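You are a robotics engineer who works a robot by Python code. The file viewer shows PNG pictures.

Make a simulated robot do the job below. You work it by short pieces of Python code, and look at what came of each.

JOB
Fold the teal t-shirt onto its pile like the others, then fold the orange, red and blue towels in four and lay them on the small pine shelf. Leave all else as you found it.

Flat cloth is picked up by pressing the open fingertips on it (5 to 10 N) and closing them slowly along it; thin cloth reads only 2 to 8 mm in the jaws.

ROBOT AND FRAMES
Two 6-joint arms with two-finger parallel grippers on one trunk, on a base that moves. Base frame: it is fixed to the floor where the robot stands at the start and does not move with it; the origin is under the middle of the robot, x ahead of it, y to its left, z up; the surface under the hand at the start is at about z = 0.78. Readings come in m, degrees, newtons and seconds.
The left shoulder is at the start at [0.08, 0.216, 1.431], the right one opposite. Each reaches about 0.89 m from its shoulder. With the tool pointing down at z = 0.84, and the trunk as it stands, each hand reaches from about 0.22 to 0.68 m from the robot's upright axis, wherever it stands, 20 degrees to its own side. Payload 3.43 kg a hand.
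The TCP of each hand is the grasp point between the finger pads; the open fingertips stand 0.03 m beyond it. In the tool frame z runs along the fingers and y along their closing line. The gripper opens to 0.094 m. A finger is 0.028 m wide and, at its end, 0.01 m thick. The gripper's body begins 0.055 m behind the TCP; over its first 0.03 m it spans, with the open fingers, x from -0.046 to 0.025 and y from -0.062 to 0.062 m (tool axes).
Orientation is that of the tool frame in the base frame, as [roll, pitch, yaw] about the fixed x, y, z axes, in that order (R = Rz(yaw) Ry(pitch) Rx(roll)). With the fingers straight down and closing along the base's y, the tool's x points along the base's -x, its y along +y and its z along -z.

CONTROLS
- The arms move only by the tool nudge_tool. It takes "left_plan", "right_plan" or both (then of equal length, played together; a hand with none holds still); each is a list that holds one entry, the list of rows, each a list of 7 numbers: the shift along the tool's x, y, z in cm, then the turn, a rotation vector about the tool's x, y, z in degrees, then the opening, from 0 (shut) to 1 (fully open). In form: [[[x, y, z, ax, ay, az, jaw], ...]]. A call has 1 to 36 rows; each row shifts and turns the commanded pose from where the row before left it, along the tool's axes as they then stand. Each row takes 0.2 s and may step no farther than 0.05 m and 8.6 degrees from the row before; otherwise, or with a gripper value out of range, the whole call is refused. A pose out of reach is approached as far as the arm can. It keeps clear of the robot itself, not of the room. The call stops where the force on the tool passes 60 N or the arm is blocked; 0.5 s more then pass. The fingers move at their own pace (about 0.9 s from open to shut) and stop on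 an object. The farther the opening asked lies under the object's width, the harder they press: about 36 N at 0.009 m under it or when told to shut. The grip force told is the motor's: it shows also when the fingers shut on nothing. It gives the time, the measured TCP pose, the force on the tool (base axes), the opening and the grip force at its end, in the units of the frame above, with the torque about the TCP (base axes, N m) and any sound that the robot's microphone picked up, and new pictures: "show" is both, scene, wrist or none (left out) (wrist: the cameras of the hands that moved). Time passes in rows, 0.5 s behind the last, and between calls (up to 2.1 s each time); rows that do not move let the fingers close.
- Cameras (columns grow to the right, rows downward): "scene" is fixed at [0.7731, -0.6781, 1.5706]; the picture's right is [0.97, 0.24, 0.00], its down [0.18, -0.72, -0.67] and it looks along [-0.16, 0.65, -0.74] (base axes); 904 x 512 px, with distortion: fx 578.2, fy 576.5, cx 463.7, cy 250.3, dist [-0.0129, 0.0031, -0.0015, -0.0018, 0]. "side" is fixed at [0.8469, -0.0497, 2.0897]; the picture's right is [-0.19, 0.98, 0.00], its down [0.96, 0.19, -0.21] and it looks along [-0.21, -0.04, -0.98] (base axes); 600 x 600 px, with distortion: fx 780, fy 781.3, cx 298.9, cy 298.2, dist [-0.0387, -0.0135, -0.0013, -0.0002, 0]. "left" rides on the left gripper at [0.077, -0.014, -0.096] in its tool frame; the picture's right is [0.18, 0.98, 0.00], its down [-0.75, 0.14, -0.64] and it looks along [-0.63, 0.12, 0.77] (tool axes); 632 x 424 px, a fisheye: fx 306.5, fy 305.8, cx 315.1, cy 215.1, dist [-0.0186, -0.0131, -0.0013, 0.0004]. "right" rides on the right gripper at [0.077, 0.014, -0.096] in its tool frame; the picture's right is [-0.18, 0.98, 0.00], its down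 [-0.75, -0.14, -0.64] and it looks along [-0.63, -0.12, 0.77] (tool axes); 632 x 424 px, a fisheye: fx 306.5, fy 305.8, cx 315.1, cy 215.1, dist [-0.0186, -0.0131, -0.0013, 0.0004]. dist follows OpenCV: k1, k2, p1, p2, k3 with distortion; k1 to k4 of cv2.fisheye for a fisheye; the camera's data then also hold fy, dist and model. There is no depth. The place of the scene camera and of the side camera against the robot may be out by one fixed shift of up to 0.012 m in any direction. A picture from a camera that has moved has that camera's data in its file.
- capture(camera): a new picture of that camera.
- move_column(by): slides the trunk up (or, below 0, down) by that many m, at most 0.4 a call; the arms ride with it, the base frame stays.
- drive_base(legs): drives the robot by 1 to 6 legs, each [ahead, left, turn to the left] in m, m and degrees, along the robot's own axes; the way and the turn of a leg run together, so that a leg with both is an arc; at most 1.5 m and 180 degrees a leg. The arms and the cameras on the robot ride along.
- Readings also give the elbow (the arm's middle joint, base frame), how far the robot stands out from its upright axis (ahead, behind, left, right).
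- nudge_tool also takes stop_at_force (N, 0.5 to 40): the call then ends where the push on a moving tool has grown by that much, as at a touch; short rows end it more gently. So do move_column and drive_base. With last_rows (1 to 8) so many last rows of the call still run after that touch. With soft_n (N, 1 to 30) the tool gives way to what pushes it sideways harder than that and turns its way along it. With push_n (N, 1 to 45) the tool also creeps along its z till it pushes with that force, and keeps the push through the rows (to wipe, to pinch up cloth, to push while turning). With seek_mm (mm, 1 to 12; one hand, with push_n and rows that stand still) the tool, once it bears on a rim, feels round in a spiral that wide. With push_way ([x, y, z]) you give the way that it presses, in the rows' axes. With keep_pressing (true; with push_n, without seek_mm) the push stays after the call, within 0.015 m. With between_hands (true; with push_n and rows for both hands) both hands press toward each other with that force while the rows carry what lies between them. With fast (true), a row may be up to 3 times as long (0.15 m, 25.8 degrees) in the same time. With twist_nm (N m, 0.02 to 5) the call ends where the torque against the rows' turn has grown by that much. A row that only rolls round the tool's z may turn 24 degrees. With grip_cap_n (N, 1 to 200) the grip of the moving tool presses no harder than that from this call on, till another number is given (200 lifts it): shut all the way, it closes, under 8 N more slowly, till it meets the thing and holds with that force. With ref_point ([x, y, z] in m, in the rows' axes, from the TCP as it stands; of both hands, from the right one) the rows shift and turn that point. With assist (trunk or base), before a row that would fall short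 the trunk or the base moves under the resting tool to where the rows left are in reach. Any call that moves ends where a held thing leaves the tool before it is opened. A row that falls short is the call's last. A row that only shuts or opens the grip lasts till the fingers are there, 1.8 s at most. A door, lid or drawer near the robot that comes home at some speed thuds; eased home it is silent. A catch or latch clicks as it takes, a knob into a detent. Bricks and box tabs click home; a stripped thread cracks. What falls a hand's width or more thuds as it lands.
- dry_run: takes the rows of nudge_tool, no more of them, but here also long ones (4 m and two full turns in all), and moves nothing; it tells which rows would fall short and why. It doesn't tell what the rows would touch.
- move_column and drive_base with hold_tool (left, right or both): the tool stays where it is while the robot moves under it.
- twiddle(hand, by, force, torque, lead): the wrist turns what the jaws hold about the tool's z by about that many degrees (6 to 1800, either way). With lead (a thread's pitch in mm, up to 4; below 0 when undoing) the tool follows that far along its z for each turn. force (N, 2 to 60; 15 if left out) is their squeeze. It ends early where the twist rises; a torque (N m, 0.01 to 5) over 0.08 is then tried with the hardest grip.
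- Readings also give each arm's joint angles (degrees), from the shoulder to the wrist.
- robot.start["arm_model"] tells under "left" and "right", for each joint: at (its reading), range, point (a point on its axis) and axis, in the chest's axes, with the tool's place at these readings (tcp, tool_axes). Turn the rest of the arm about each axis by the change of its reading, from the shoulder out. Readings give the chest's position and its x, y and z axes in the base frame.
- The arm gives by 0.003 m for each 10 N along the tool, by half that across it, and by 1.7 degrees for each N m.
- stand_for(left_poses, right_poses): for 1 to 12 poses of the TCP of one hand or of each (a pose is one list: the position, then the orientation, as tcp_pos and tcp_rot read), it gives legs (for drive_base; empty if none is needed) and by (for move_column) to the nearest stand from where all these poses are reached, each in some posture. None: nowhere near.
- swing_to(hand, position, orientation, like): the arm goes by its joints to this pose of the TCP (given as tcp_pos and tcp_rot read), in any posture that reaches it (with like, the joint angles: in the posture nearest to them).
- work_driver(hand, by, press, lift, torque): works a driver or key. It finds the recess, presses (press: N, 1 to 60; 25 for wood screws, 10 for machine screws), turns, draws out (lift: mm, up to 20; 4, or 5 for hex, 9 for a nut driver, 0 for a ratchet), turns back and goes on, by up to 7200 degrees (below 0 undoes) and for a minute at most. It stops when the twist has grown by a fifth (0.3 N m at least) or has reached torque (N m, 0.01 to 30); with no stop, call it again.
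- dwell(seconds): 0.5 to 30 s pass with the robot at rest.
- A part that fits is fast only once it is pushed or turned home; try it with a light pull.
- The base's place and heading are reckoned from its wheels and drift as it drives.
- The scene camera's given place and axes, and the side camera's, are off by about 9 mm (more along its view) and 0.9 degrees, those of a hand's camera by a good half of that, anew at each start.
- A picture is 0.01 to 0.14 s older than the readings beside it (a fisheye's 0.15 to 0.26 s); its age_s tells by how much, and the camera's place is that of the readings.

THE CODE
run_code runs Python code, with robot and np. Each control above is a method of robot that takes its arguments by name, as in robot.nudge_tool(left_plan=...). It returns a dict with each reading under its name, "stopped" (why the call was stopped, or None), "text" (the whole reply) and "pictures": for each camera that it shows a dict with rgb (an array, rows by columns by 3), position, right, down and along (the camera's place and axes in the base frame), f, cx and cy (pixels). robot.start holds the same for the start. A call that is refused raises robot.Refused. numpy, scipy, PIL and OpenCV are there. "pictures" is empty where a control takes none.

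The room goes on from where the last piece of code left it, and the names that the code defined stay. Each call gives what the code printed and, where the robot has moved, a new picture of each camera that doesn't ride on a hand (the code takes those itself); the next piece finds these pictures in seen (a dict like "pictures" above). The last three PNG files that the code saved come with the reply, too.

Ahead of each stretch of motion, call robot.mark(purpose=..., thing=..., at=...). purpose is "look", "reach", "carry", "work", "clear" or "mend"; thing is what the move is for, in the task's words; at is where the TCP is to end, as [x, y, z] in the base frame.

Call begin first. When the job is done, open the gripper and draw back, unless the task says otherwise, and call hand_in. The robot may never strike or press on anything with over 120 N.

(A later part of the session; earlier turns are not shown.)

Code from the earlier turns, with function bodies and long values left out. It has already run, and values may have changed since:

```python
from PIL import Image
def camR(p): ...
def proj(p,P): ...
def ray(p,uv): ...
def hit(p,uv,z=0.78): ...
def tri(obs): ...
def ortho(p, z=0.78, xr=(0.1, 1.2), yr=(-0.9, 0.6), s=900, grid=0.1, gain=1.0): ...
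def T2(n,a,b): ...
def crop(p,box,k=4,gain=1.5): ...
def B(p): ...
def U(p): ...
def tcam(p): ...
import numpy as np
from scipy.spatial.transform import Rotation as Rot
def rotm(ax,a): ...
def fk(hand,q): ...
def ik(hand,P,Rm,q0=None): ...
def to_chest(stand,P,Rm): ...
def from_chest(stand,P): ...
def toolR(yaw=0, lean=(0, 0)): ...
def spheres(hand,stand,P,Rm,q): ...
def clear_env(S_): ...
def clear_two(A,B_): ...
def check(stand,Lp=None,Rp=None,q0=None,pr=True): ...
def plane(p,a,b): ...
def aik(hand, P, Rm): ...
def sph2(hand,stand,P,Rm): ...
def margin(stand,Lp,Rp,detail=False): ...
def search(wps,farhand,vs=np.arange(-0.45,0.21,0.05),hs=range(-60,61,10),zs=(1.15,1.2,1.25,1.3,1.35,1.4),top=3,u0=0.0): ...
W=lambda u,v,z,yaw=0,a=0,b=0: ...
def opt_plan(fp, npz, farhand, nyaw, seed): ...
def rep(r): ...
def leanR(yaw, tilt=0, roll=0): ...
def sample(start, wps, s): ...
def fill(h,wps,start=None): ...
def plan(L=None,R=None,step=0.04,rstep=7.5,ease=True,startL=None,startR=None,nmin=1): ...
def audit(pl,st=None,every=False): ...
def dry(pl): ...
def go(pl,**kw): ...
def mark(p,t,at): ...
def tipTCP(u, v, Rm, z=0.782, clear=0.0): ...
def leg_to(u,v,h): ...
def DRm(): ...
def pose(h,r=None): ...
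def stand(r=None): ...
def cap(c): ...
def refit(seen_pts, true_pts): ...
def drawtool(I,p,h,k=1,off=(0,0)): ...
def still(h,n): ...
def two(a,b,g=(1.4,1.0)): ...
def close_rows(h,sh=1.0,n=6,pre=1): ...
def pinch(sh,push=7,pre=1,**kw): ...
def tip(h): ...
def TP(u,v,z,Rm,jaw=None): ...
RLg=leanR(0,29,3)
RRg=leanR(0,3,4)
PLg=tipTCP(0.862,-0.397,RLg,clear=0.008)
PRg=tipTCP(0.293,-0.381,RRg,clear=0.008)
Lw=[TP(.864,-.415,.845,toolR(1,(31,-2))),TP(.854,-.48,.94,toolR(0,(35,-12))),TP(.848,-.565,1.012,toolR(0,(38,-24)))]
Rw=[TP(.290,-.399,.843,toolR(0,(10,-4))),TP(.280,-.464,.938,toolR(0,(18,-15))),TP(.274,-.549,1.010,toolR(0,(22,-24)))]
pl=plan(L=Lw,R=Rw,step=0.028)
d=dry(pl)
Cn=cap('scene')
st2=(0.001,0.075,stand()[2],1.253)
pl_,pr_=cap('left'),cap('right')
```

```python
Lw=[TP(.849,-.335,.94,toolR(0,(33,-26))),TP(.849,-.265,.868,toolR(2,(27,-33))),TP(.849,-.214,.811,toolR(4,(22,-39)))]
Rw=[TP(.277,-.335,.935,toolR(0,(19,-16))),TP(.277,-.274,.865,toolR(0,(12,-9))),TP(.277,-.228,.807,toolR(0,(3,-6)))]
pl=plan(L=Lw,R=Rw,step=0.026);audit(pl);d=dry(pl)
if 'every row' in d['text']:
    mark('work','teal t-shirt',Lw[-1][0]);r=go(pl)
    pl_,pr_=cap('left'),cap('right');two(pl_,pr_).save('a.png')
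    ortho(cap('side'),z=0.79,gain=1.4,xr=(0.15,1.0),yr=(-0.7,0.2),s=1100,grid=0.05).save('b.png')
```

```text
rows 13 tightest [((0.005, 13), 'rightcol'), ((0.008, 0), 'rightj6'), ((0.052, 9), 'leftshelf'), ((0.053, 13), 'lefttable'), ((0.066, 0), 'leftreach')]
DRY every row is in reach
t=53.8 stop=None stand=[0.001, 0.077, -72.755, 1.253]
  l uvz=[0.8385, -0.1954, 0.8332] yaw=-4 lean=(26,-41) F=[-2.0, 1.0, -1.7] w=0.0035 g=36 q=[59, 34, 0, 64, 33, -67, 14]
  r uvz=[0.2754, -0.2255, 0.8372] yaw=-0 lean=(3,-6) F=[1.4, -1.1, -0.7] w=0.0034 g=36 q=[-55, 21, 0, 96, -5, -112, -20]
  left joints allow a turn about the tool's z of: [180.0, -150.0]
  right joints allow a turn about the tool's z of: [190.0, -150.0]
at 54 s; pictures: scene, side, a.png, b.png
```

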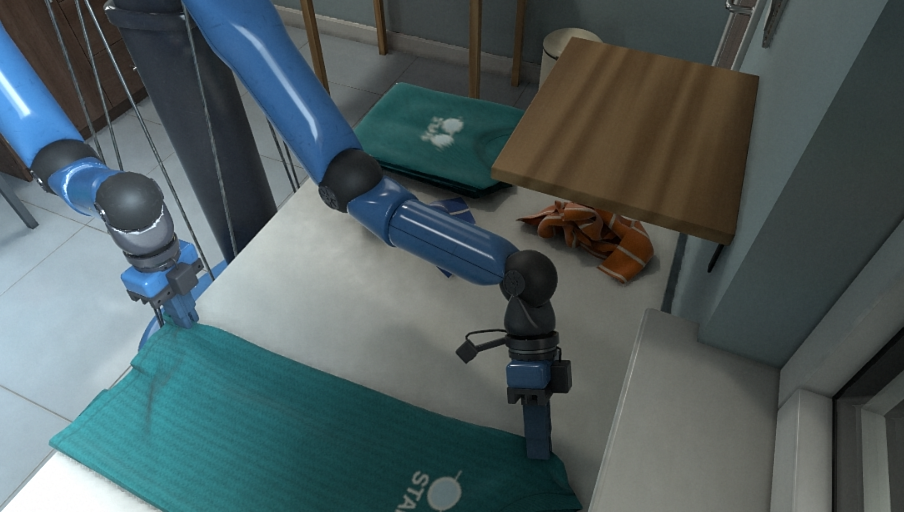

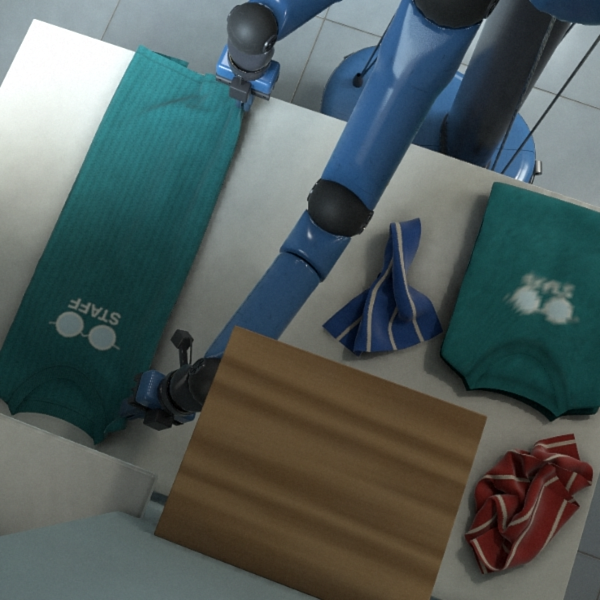

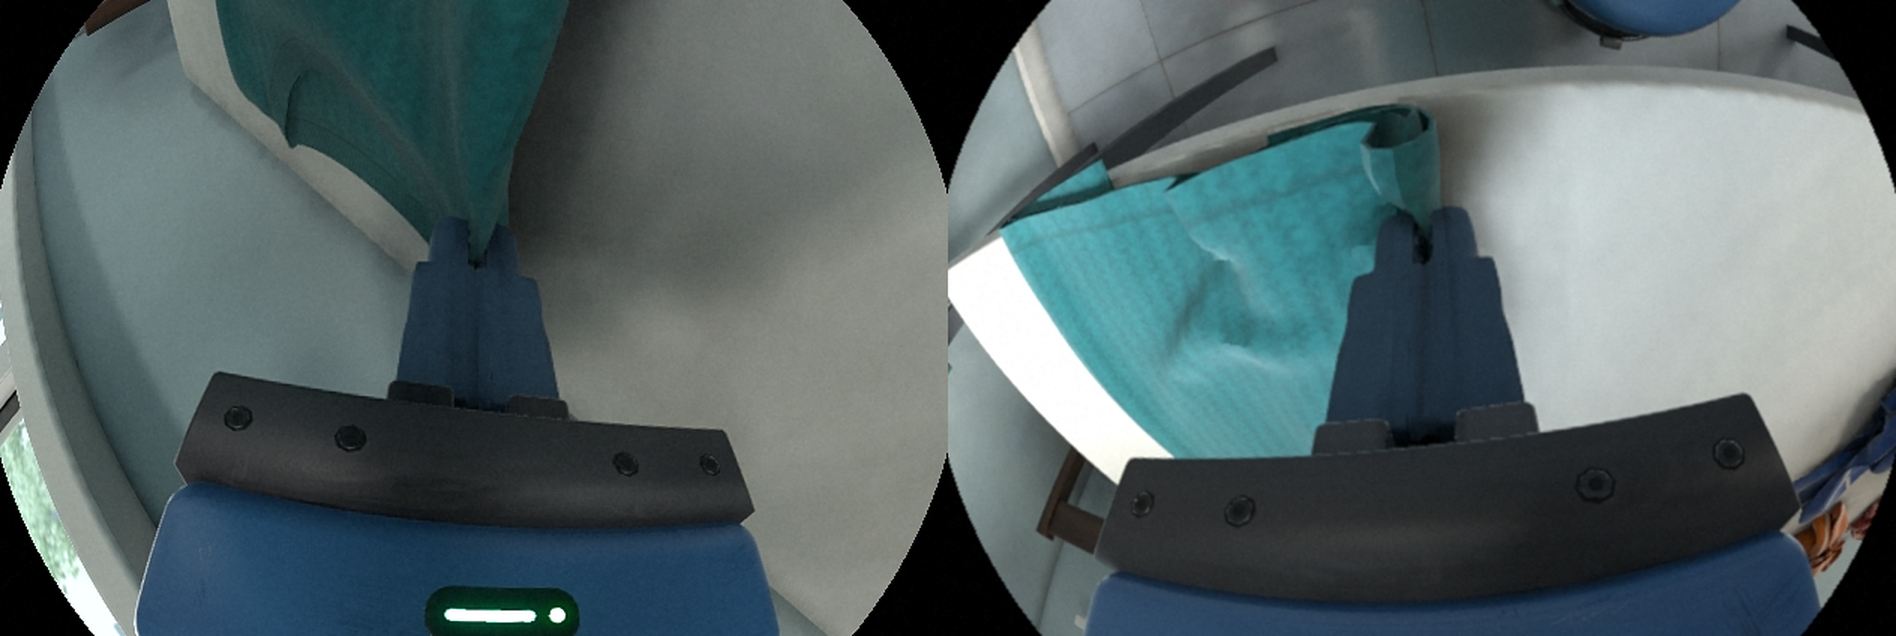

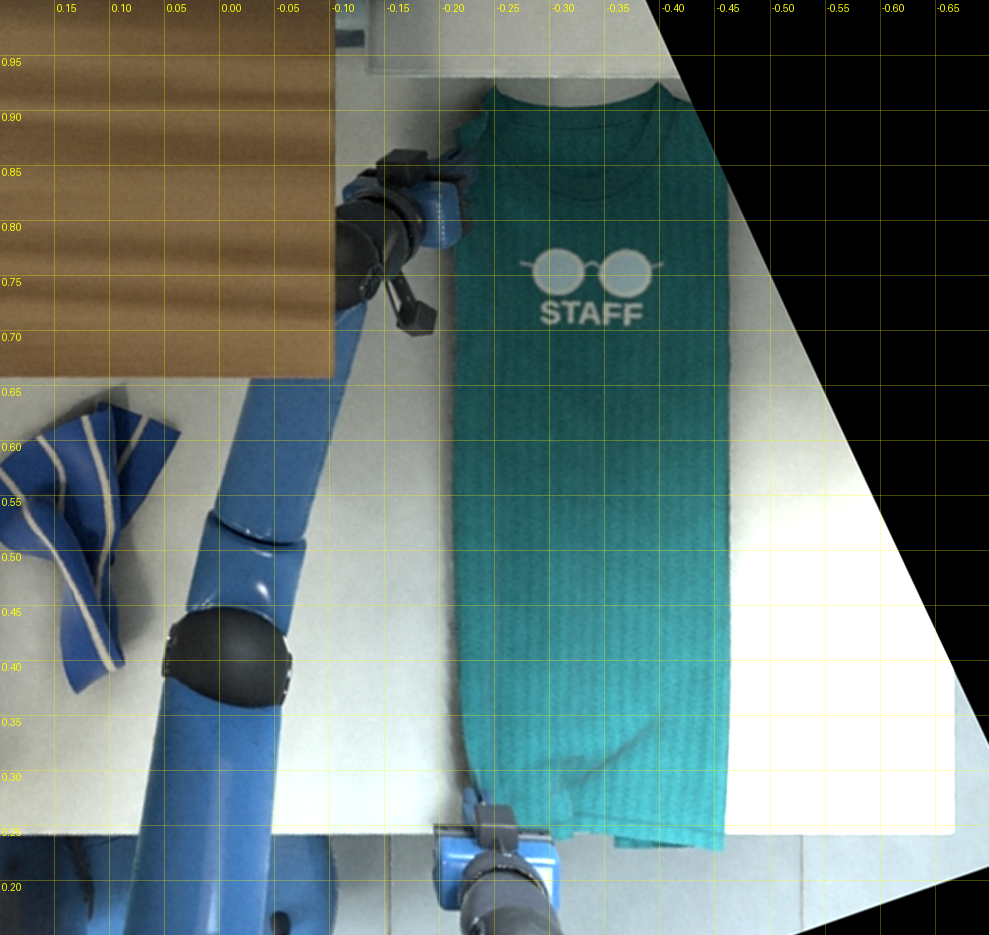

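```python
Cn=cap('scene')
for uv in ((120,115),(230,40),(327,110),(35,228)): print('floor',uv,hit(Cn,uv,0).round(2))
PL,ML=pose('left');PR,MR=pose('right')
a=PL+[0,0.018,-0.009];b=PR+[0,0.008,-0.008]
Lw=[(a,ML,0),(a-0.010*ML[:,1],ML,0.026),(a-0.010*ML[:,1]+[-0.004,0.028,0.018],ML,0.026),(np.array([.76,-.16,.885]),toolR(-25,(20,-26)),0.04),(np.array([.58,-.20,.885]),toolR(-80,(13,-9)),0.06)]
Rw=[(b,MR,0),(b+[0,0,0.001],MR,0.03),(b+[0,-0.002,0.03],toolR(0,(7,-5)),0.035),(np.array([.29,-.30,.885]),toolR(25,(11,-7)),0.045),(np.array([.32,-.42,.885]),toolR(70,(6,-3)),0.06)]
pl=plan(L=Lw,R=Rw,step=0.04,rstep=8.3);audit(pl);d=dry(pl)
st3=(0.0,-0.10,-25,1.253)
for t in np.linspace(0,1,4):
    s_=tuple(np.array(stand())*(1-t)+np.array(st3)*t);print(margin(s_,Lw[-1][:2],Rw[-1][:2],True))
```

```text
floor (120, 115) [-1.47  0.92  0.  ]
floor (230, 40) [-1.44  1.68  0.  ]
floor (327, 110) [-0.6   1.32  0.  ]
floor (35, 228) [-1.22  0.23  0.  ]
rows 16 tightest [((0.002, 1), 'rightcol'), ((0.003, 16), 'leftj6'), ((0.005, 8), 'leftshelf'), ((0.006, 4), 'rightj6'), ((0.045, 1), 'lefttable')]
DRY every row is in reach
[(0.003, 'leftj6'), (0.048, 'rightcol'), (0.049, 'rightj6')]
[(0.0, 'rightj6'), (0.005, 'leftj6'), (0.056, 'rightcol')]
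[(-0.03, 'rightj6'), (0.01, 'leftj6'), (0.058, 'rightcol')]
[(-0.049, 'rightj6'), (0.018, 'leftj6'), (0.055, 'rightcol')]
at 54 s; pictures: scene, side
```

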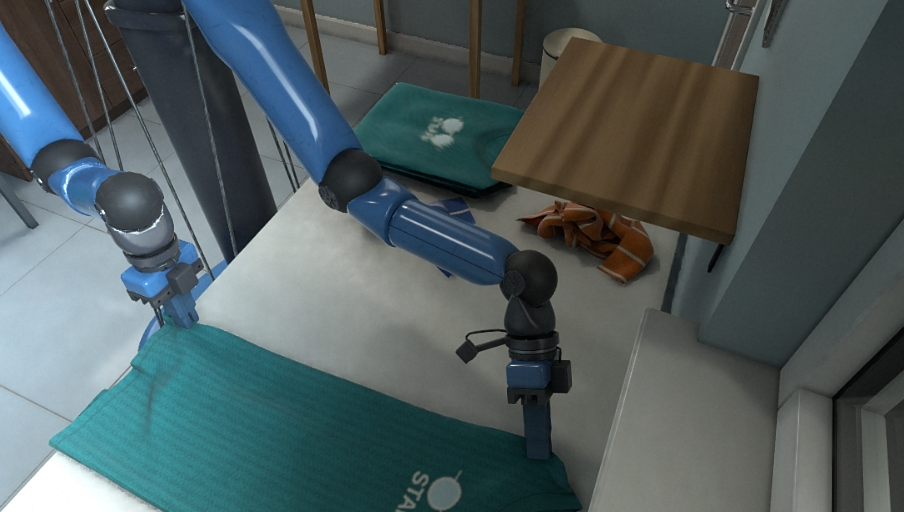

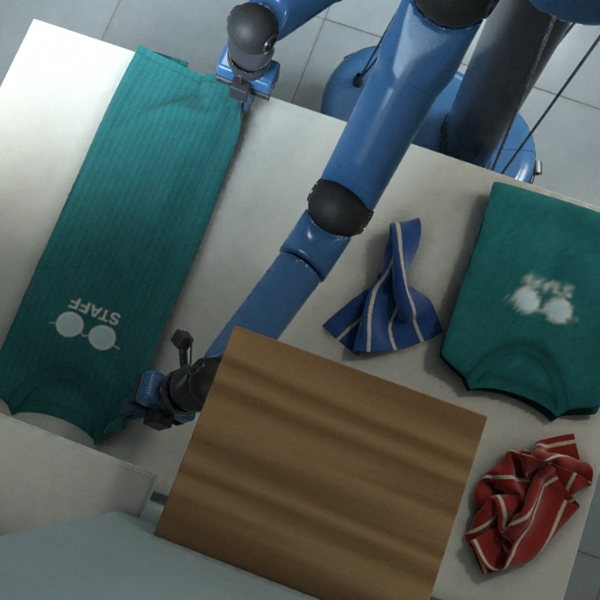

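```python
Lw=[(a,ML,0),(a-0.010*ML[:,1],ML,0.026),(a-0.010*ML[:,1]+[-0.004,0.028,0.014],ML,0.026),(np.array([.73,-.165,.858]),toolR(-25,(22,-22)),0.04),(np.array([.575,-.20,.88]),toolR(-80,(13,-9)),0.06)]
Rw=[(b,MR,0),(b+[0,0,0.001],MR,0.03),(b+[0,-0.002,0.03],toolR(0,(7,-5)),0.035),(np.array([.295,-.32,.88]),toolR(25,(11,-7)),0.045),(np.array([.335,-.475,.88]),toolR(66,(8,-6)),0.06)]
pl=plan(L=Lw,R=Rw,step=0.04,rstep=8.3);audit(pl);d=dry(pl)
smid=(0.0,-0.01,-49,1.253);print(margin(smid,Lw[-1][:2],Rw[-1][:2],True))
if 'every row' in d['text']:
    mark('clear','teal t-shirt',Lw[-1][0]);r=go(pl)
    ortho(cap('side'),z=0.79,gain=1.4,xr=(0.15,1.0),yr=(-0.7,0.2),s=1100,grid=0.05).save('a.png')
    if not r['stopped']:
        mark('reach','teal t-shirt',Lw[-1][0])
        r=rep(robot.drive_base(legs=[leg_to(*smid[:3])],hold_tool='both'))
    if not r['stopped']:
        r=rep(robot.drive_base(legs=[leg_to(*st3[:3])],hold_tool='left'))
    pl_,pr_=cap('left'),cap('right')
    ortho(cap('side'),z=0.79,gain=1.4,xr=(0.15,1.0),yr=(-0.7,0.2),s=1100,grid=0.05).save('b.png')
    A=ortho(pl_,z=0.785,gain=1.4,xr=(0.15,1.0),yr=(-0.7,0.1),s=1100,grid=0.05);B_=ortho(pr_,z=0.785,gain=1.0,xr=(0.15,1.0),yr=(-0.7,0.1),s=1100,grid=0.05)
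    Image.fromarray(np.hstack([np.array(A),np.array(B_)])).save('c.png')
```

```text
rows 16 tightest [((0.002, 1), 'rightcol'), ((0.006, 16), 'leftj6'), ((0.007, 4), 'rightj6'), ((0.034, 16), 'rightreach'), ((0.038, 7), 'leftshelf')]
DRY every row is in reach
[(0.01, 'leftj6'), (0.011, 'rightj6'), (0.068, 'rightcol')]
t=57.9 stop=None stand=[0.001, 0.077, -72.755, 1.253]
  l uvz=[0.5751, -0.1983, 0.8805] yaw=-79 lean=(13,-10) F=[0.2, -0.3, 0.0] w=0.0595 g=0 q=[35, 12, 0, 118, 0, -114, -43]
  r uvz=[0.3336, -0.4753, 0.8788] yaw=66 lean=(8,-6) F=[1.6, 0.3, -0.7] w=0.0609 g=0 q=[-34, 51, 0, 50, 0, -92, -105]
  left joints allow a turn about the tool's z of: [130.0, -210.0]
  right joints allow a turn about the tool's z of: [270.0, -60.0]
t=61.9 stop=None stand=[0.001, -0.011, -48.042, 1.253]
  l uvz=[0.5788, -0.1902, 0.8803] yaw=-78 lean=(13,-9) F=[-1.0, -2.0, -1.0] w=0.0595 g=0 q=[12, 14, 0, 115, 0, -112, -43]
  r uvz=[0.3421, -0.4702, 0.879] yaw=67 lean=(8,-6) F=[3.2, 0.1, -1.7] w=0.0609 g=0 q=[-19, 26, 0, 96, -1, -112, -97]
t=65.7 stop=None stand=[-0.0, -0.102, -24.715, 1.253]
  l uvz=[0.5791, -0.1891, 0.8803] yaw=-78 lean=(13,-9) F=[-1.5, -0.4, -0.5] w=0.0595 g=0 q=[-6, 18, 0, 107, 1, -110, -48]
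  r uvz=[0.4949, -0.3882, 0.8788] yaw=90 lean=(10,-2) F=[2.0, 0.7, -1.4] w=0.0609 g=0 q=[-19, 26, 0, 96, -1, -112, -97]
at 66 s; pictures: scene, side, a.png, b.png, c.png
```

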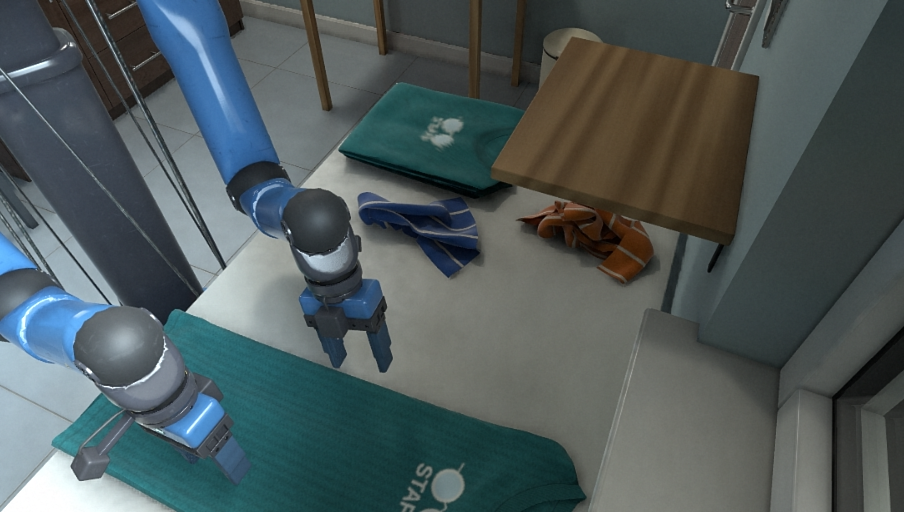

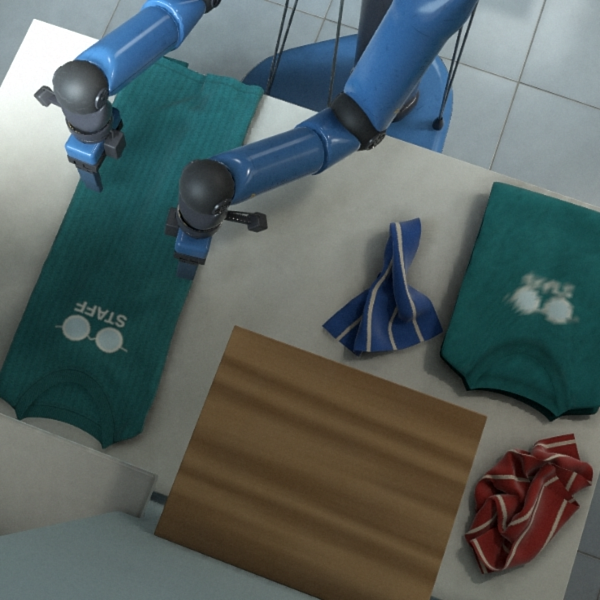

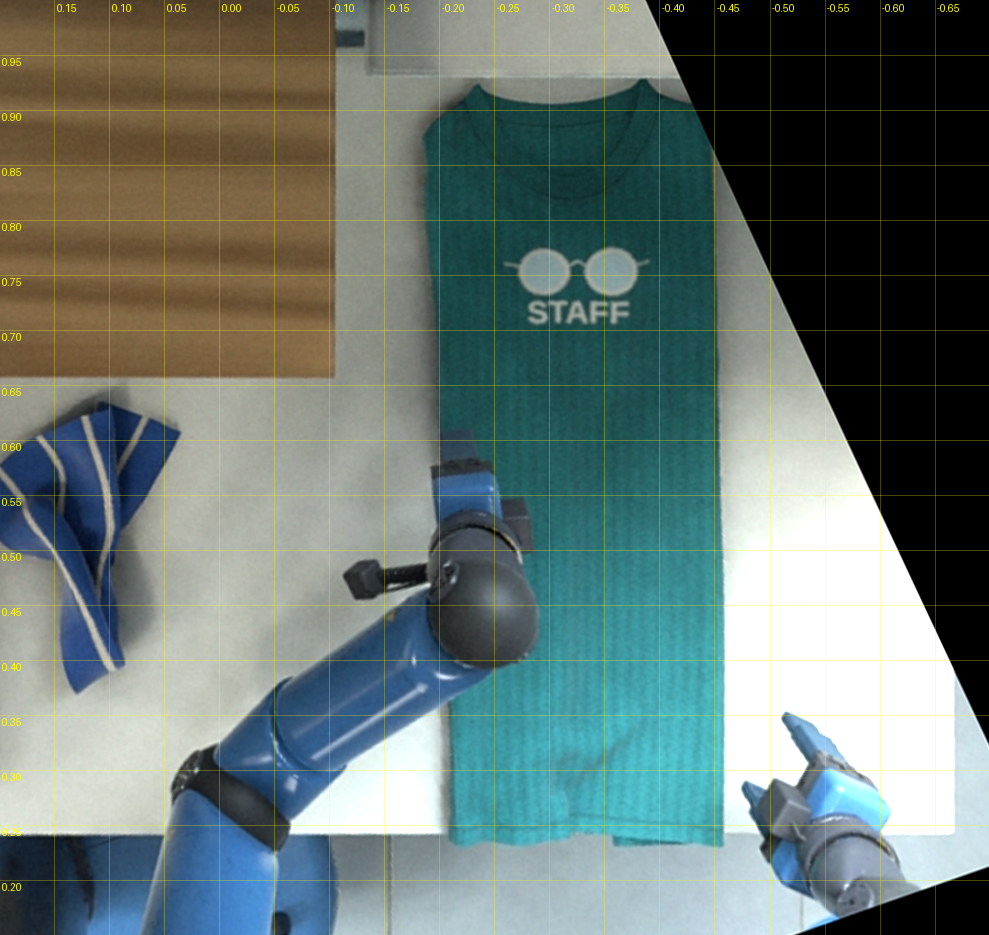

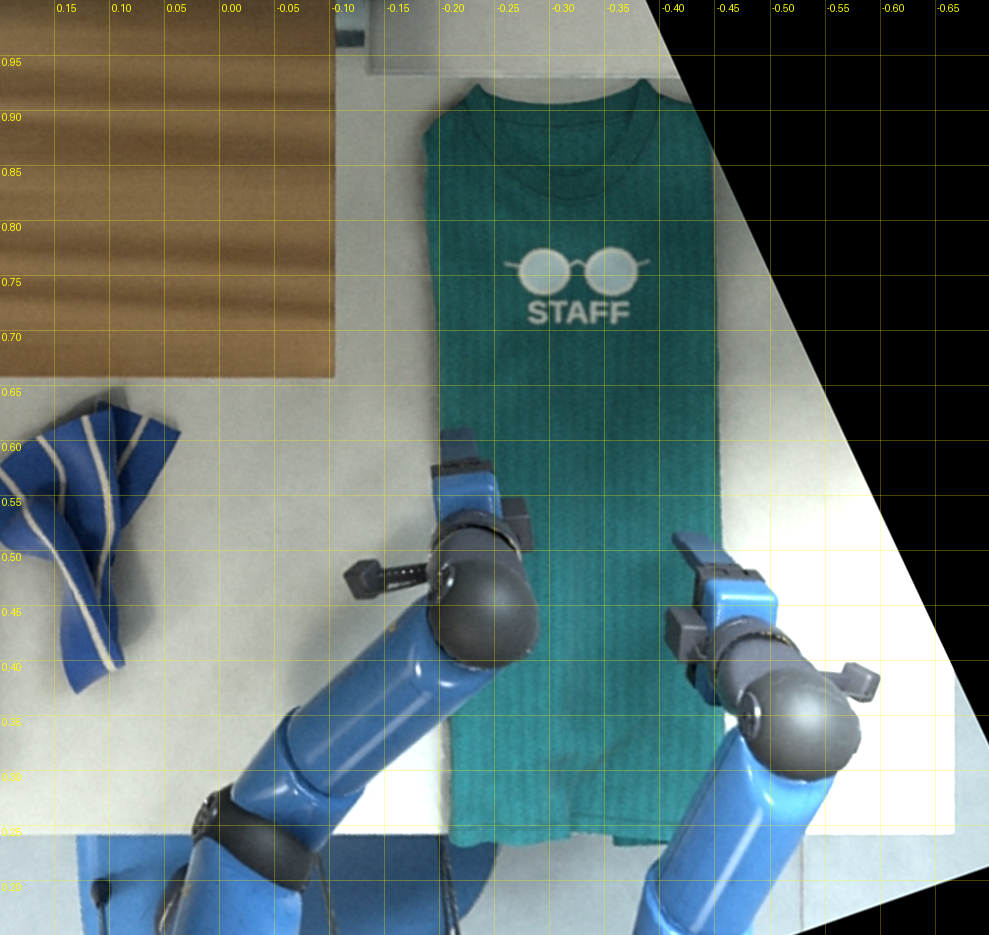

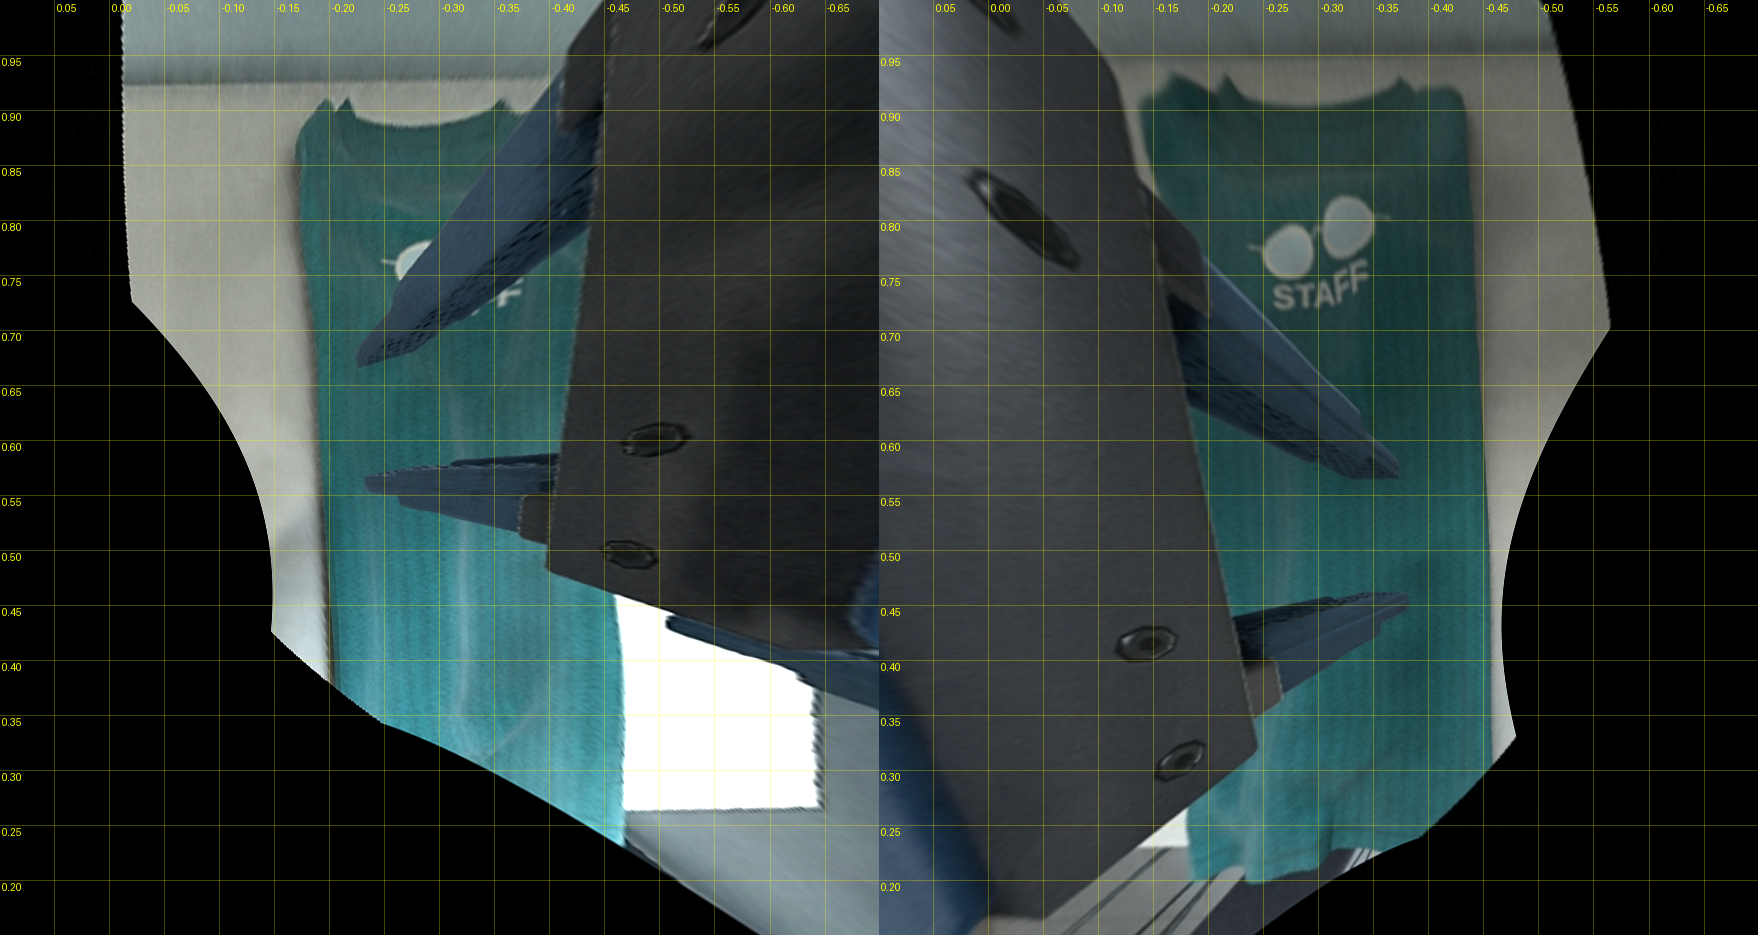

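```python
RLg=toolR(-89);RRg=toolR(91)
PLg=tipTCP(0.560,-0.217,RLg,clear=0.012);PRg=tipTCP(0.564,-0.428,RRg,clear=0.012)
pl=plan(L=[(PLg+[0.002,0.005,0.026],toolR(-86,(6,-4)),0.06),(PLg,RLg,0.06)],R=[(PRg+[-0.006,0.003,0.03],toolR(91,(4,0)),0.06),(PRg,RRg,0.06)],step=0.035);audit(pl);d=dry(pl)
if 'every row' in d['text']:
    mark('reach','teal t-shirt',PLg);r=go(pl)
    if not r['stopped']:
        mark('work','teal t-shirt',PLg)
        r=rep(robot.nudge_tool(left_plan=still('left',4),right_plan=still('right',4),push_n=8))
        r=pinch({'left':0.0,'right':0.0},push=8,pre=0)
    pl_,pr_=cap('left'),cap('right');two(pl_,pr_,(1.4,1.2)).save('a.png')
    ortho(cap('side'),z=0.79,gain=1.4,xr=(0.15,1.0),yr=(-0.7,0.2),s=1100,grid=0.05).save('b.png')
```

```text
rows 5 tightest [((0.005, 5), 'leftj6'), ((0.01, 0), 'rightj6'), ((0.051, 5), 'rightreach'), ((0.068, 0), 'rightcol'), ((0.074, 2), 'leftcol')]
DRY every row is in reach
t=67.5 stop=None stand=[-0.001, -0.102, -24.731, 1.253]
  l uvz=[0.5591, -0.2174, 0.8238] yaw=-89 lean=(-0,-0) F=[0.3, 0.8, 0.0] w=0.0595 g=0 q=[-10, 24, 0, 90, 0, -114, -54]
  r uvz=[0.5639, -0.4282, 0.8242] yaw=91 lean=(0,-0) F=[1.0, 0.6, 0.8] w=0.0579 g=0 q=[-15, 42, 0, 58, 0, -100, -100]
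  left joints allow a turn about the tool's z of: [110.0, -220.0]
  right joints allow a turn about the tool's z of: [270.0, -70.0]
t=68.7 stop=None stand=[-0.002, -0.101, -24.731, 1.253]
  l uvz=[0.5592, -0.2171, 0.8146] yaw=-89 lean=(0,0) F=[1.6, -2.4, 7.9] w=0.0595 g=0 q=[-10, 23, 0, 89, 0, -112, -54]
  r uvz=[0.5632, -0.4278, 0.8148] yaw=91 lean=(0,-0) F=[1.6, 0.9, 5.0] w=0.0581 g=0 q=[-15, 42, 0, 56, 0, -98, -100]
  left_mean force: [0.68, -0.99, 2.16]
  right_mean force: [1.49, -0.17, 1.56]
  left joints allow a turn about the tool's z of: [110.0, -220.0]
  right joints allow a turn about the tool's z of: [270.0, -70.0]
t=76.9 stop=None stand=[-0.003, -0.101, -24.731, 1.253]
  l uvz=[0.5588, -0.217, 0.814] yaw=-89 lean=(0,-0) F=[-1.4, -1.5, 8.2] w=0.0081 g=16 q=[-10, 23, 0, 89, 0, -112, -54]
  r uvz=[0.5632, -0.4275, 0.8146] yaw=91 lean=(0,0) F=[2.2, 0.2, 7.9] w=0.0085 g=18 q=[-15, 42, 0, 56, 0, -98, -100]
  left_mean force: [-0.89, -1.35, 7.96]
  right_mean force: [1.79, -0.16, 7.91]
  left joints allow a turn about the tool's z of: [110.0, -220.0]
  right joints allow a turn about the tool's z of: [270.0, -70.0]
at 78 s; pictures: scene, side, a.png, b.png
```

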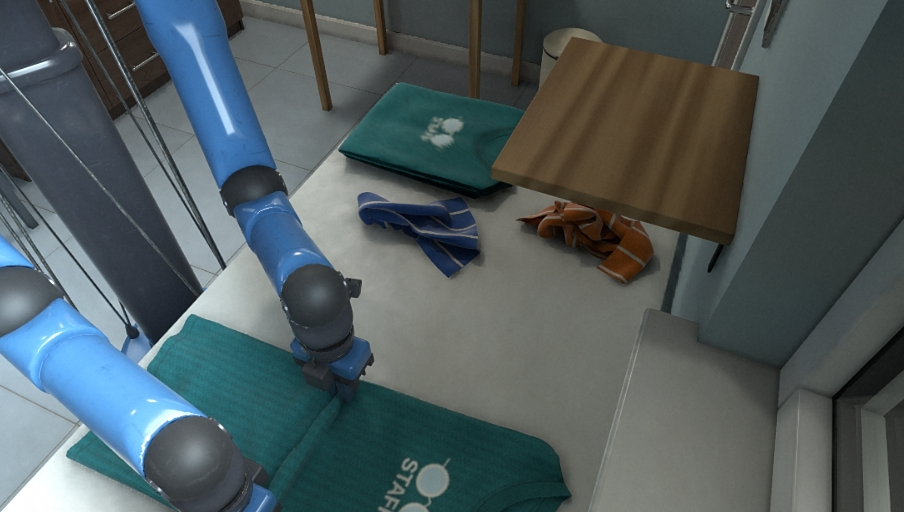

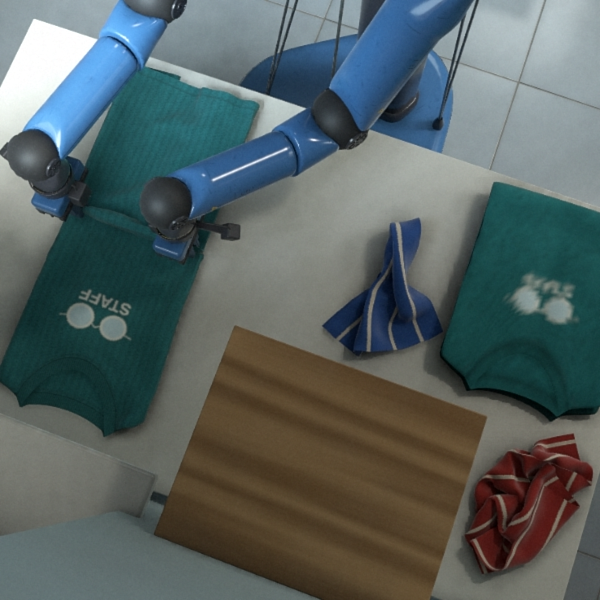

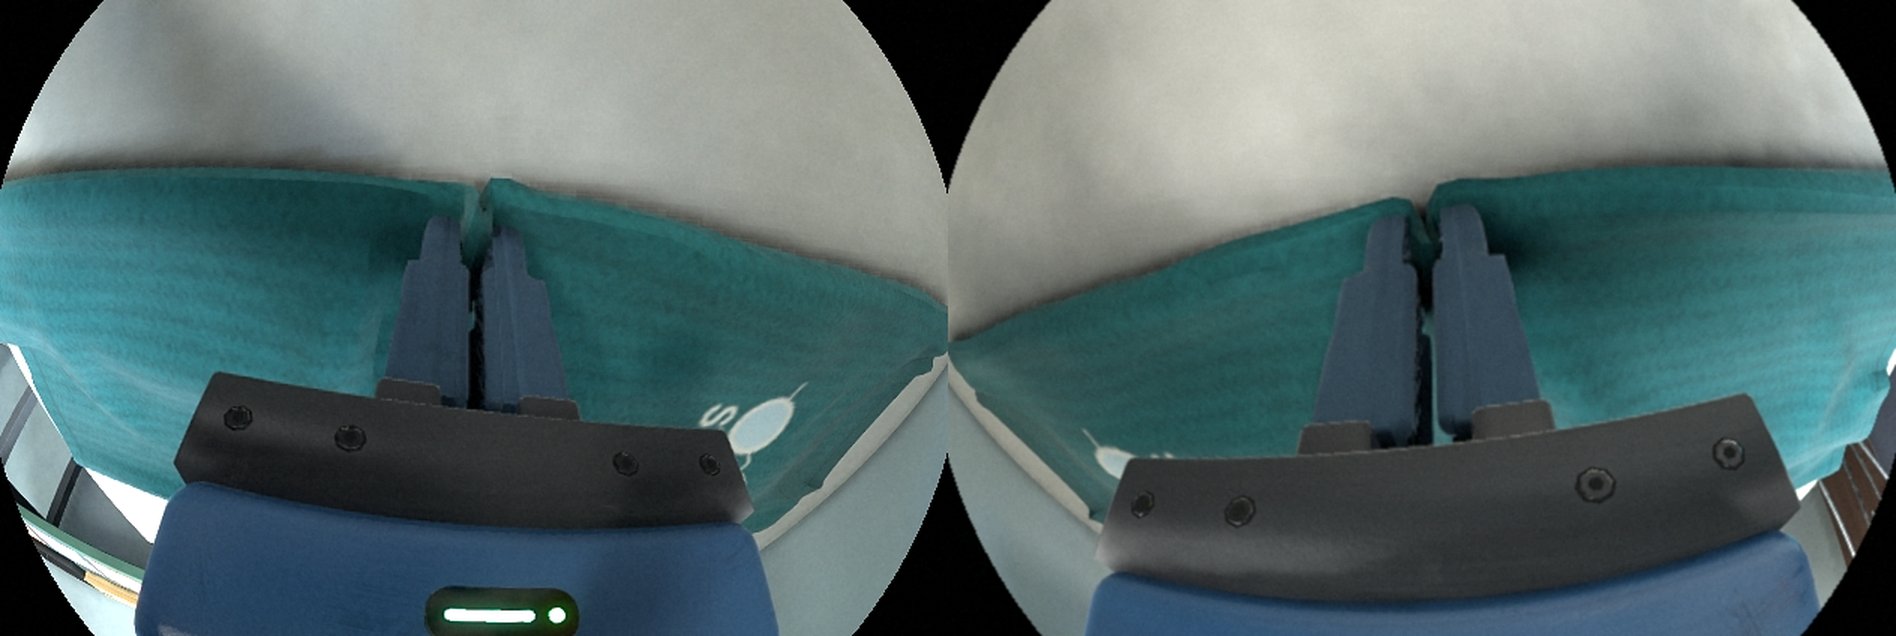

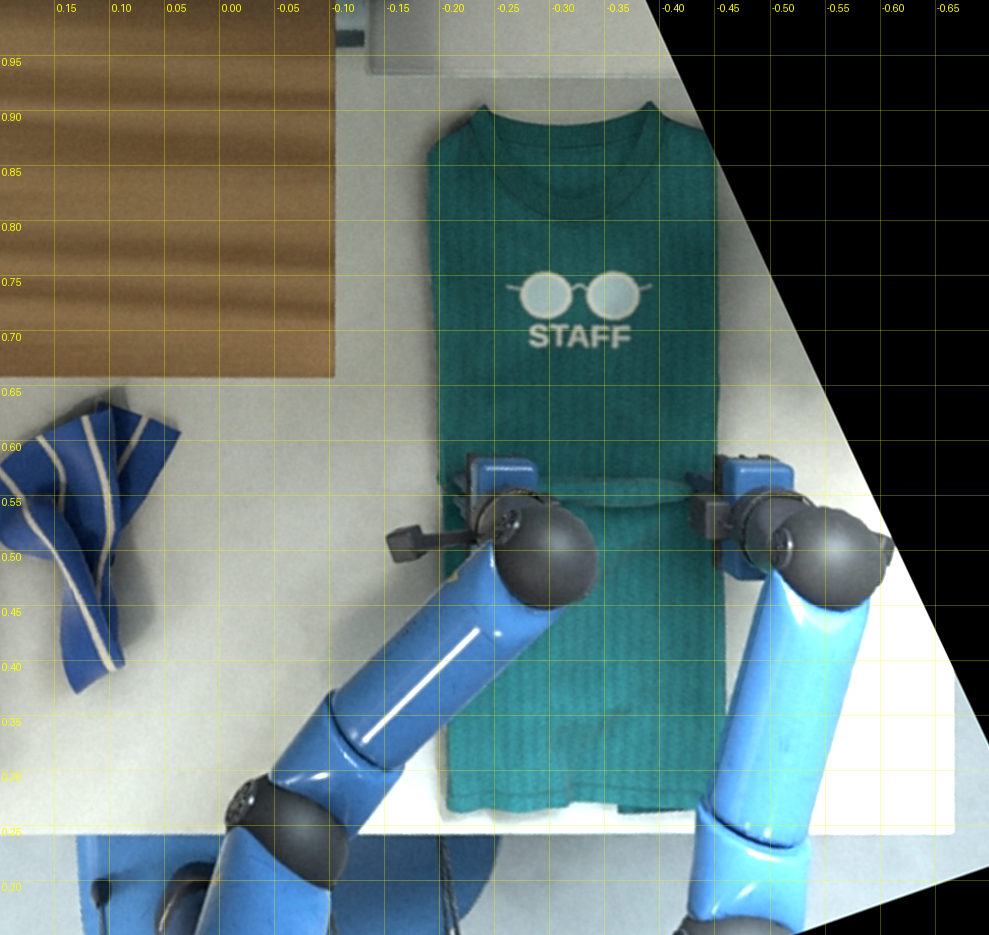

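```python
mark('carry','teal t-shirt',pose('left')[0]+[0,0,0.39])
r=rep(robot.move_column(by=0.255))
tl,tr=tip('left'),tip('right');half=np.linalg.norm((tl-tr)[:2])/2;print(tl,tr,half)
def pairW(u,v,z,ang,lean,half,dl=-90,dr=90,jaw=None,out=0):
    # two tips on a line square to direction ang, fingers leaning that way by lean
    Rz=Rot.from_euler('z',ang,degrees=True).as_matrix();e=Rz[:,1]
    return [TP(u+s*half*e[0],v+s*half*e[1],z,Rz@toolR(dy,(lean,-s*out)),jaw) for s,dy in ((1,dl),(-1,dr))]
m=(tl+tr)/2;h0=stand()[2]
w1=pairW(m[0],m[1],1.13,-1,14,half);e=Rot.from_euler('z',h0,degrees=True).apply([0.635,0,0])+np.array([*stand()[:2],0])
w2=pairW(e[0],e[1],1.19,h0,22,half)
pl=plan(L=[w1[0],w2[0]],R=[w1[1],w2[1]],step=0.025,rstep=5);audit(pl);d=dry(pl)
if 'every row' in d['text']:
    r=go(pl)
    pl_,pr_=cap('left'),cap('right');two(pl_,pr_,(1.4,1.2)).save('a.png')
```

```text
t=81.8 stop=None stand=[-0.0, -0.102, -24.731, 1.508]
  l uvz=[0.5599, -0.2168, 1.0649] yaw=-89 lean=(-0,0) F=[0.7, -1.4, -2.0] w=0.0079 g=15 q=[-10, 23, 0, 88, 0, -112, -54]
  r uvz=[0.5642, -0.4283, 1.0631] yaw=91 lean=(-0,-0) F=[0.2, 0.9, -2.5] w=0.0083 g=17 q=[-15, 42, 0, 55, 0, -98, -100]
[ 0.55975018 -0.21679639  1.03490023] [ 0.56411105 -0.42832952  1.03310018] 0.10578903947800272
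rows 11 tightest [((-0.012, 5), 'leftj6'), ((0.014, 11), 'rightj6'), ((0.044, 0), 'rightreach'), ((0.07, 5), 'leftcol')]
DRY left hand would fall short: row 3, 4 (row 3: joint 5 at its end (1 is at the shoulder); short by 0.009 m and 1.0 degrees; another posture of the arm reaches the last pose; with assist the robot looks for a place from which the rows are in reach)
at 82 s; pictures: scene, side
```

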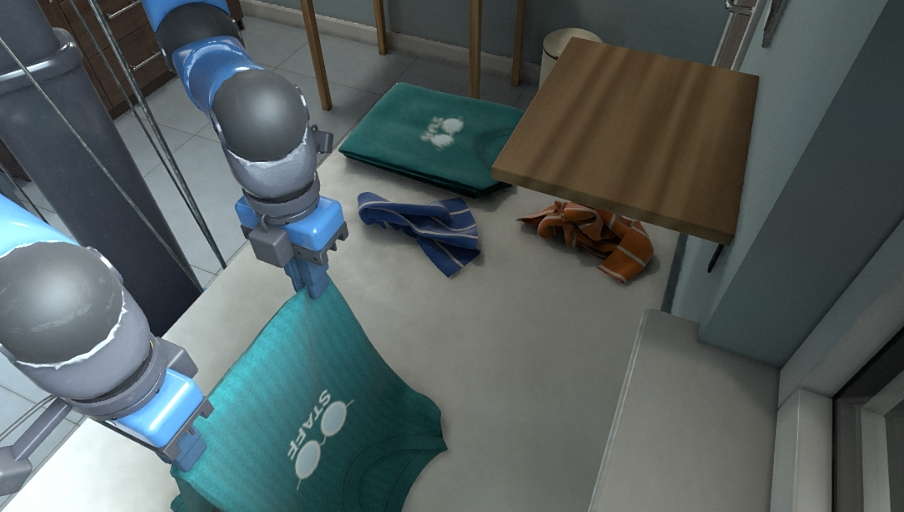

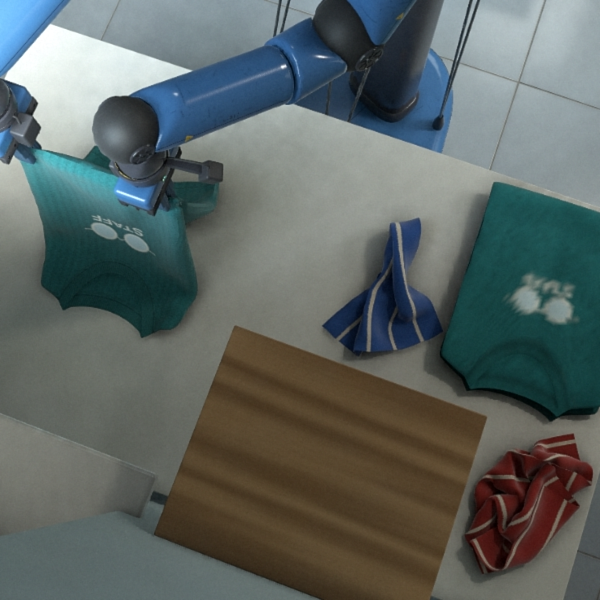

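```python
w1=pairW(m[0]+0.004,m[1]-0.005,1.115,-6,20,half);w2=pairW(e[0],e[1],1.19,h0,25,half)
pl=plan(L=[w1[0],w2[0]],R=[w1[1],w2[1]],step=0.025,rstep=5);audit(pl);d=dry(pl)
if 'every row' in d['text']:
    r=go(pl)
    pl_,pr_=cap('left'),cap('right');two(pl_,pr_,(1.4,1.2)).save('a.png')
    crop(cap('scene'),(0,100,450,512),3,1.3).save('b.png');crop(cap('side'),(0,50,300,350),4,1.3).save('c.png')
```

```text
rows 10 tightest [((0.013, 0), 'leftj6'), ((0.024, 10), 'rightj6'), ((0.044, 0), 'rightreach'), ((0.066, 5), 'leftcol')]
DRY every row is in reach
t=84.7 stop=None stand=[-0.0, -0.102, -24.728, 1.508]
  l uvz=[0.6084, -0.2667, 1.2173] yaw=-115 lean=(23,-11) F=[-1.7, -0.4, -1.3] w=0.0075 g=14 q=[-14, 30, 0, 104, -6, -109, -80]
  r uvz=[0.5194, -0.4582, 1.2175] yaw=65 lean=(23,-11) F=[1.7, 0.8, -3.5] w=0.0079 g=15 q=[-14, 30, 0, 104, -6, -109, -79]
  left joints allow a turn about the tool's z of: [90.0, -250.0]
  right joints allow a turn about the tool's z of: [250.0, -90.0]
at 86 s; pictures: scene, side, a.png, b.png, c.png
```

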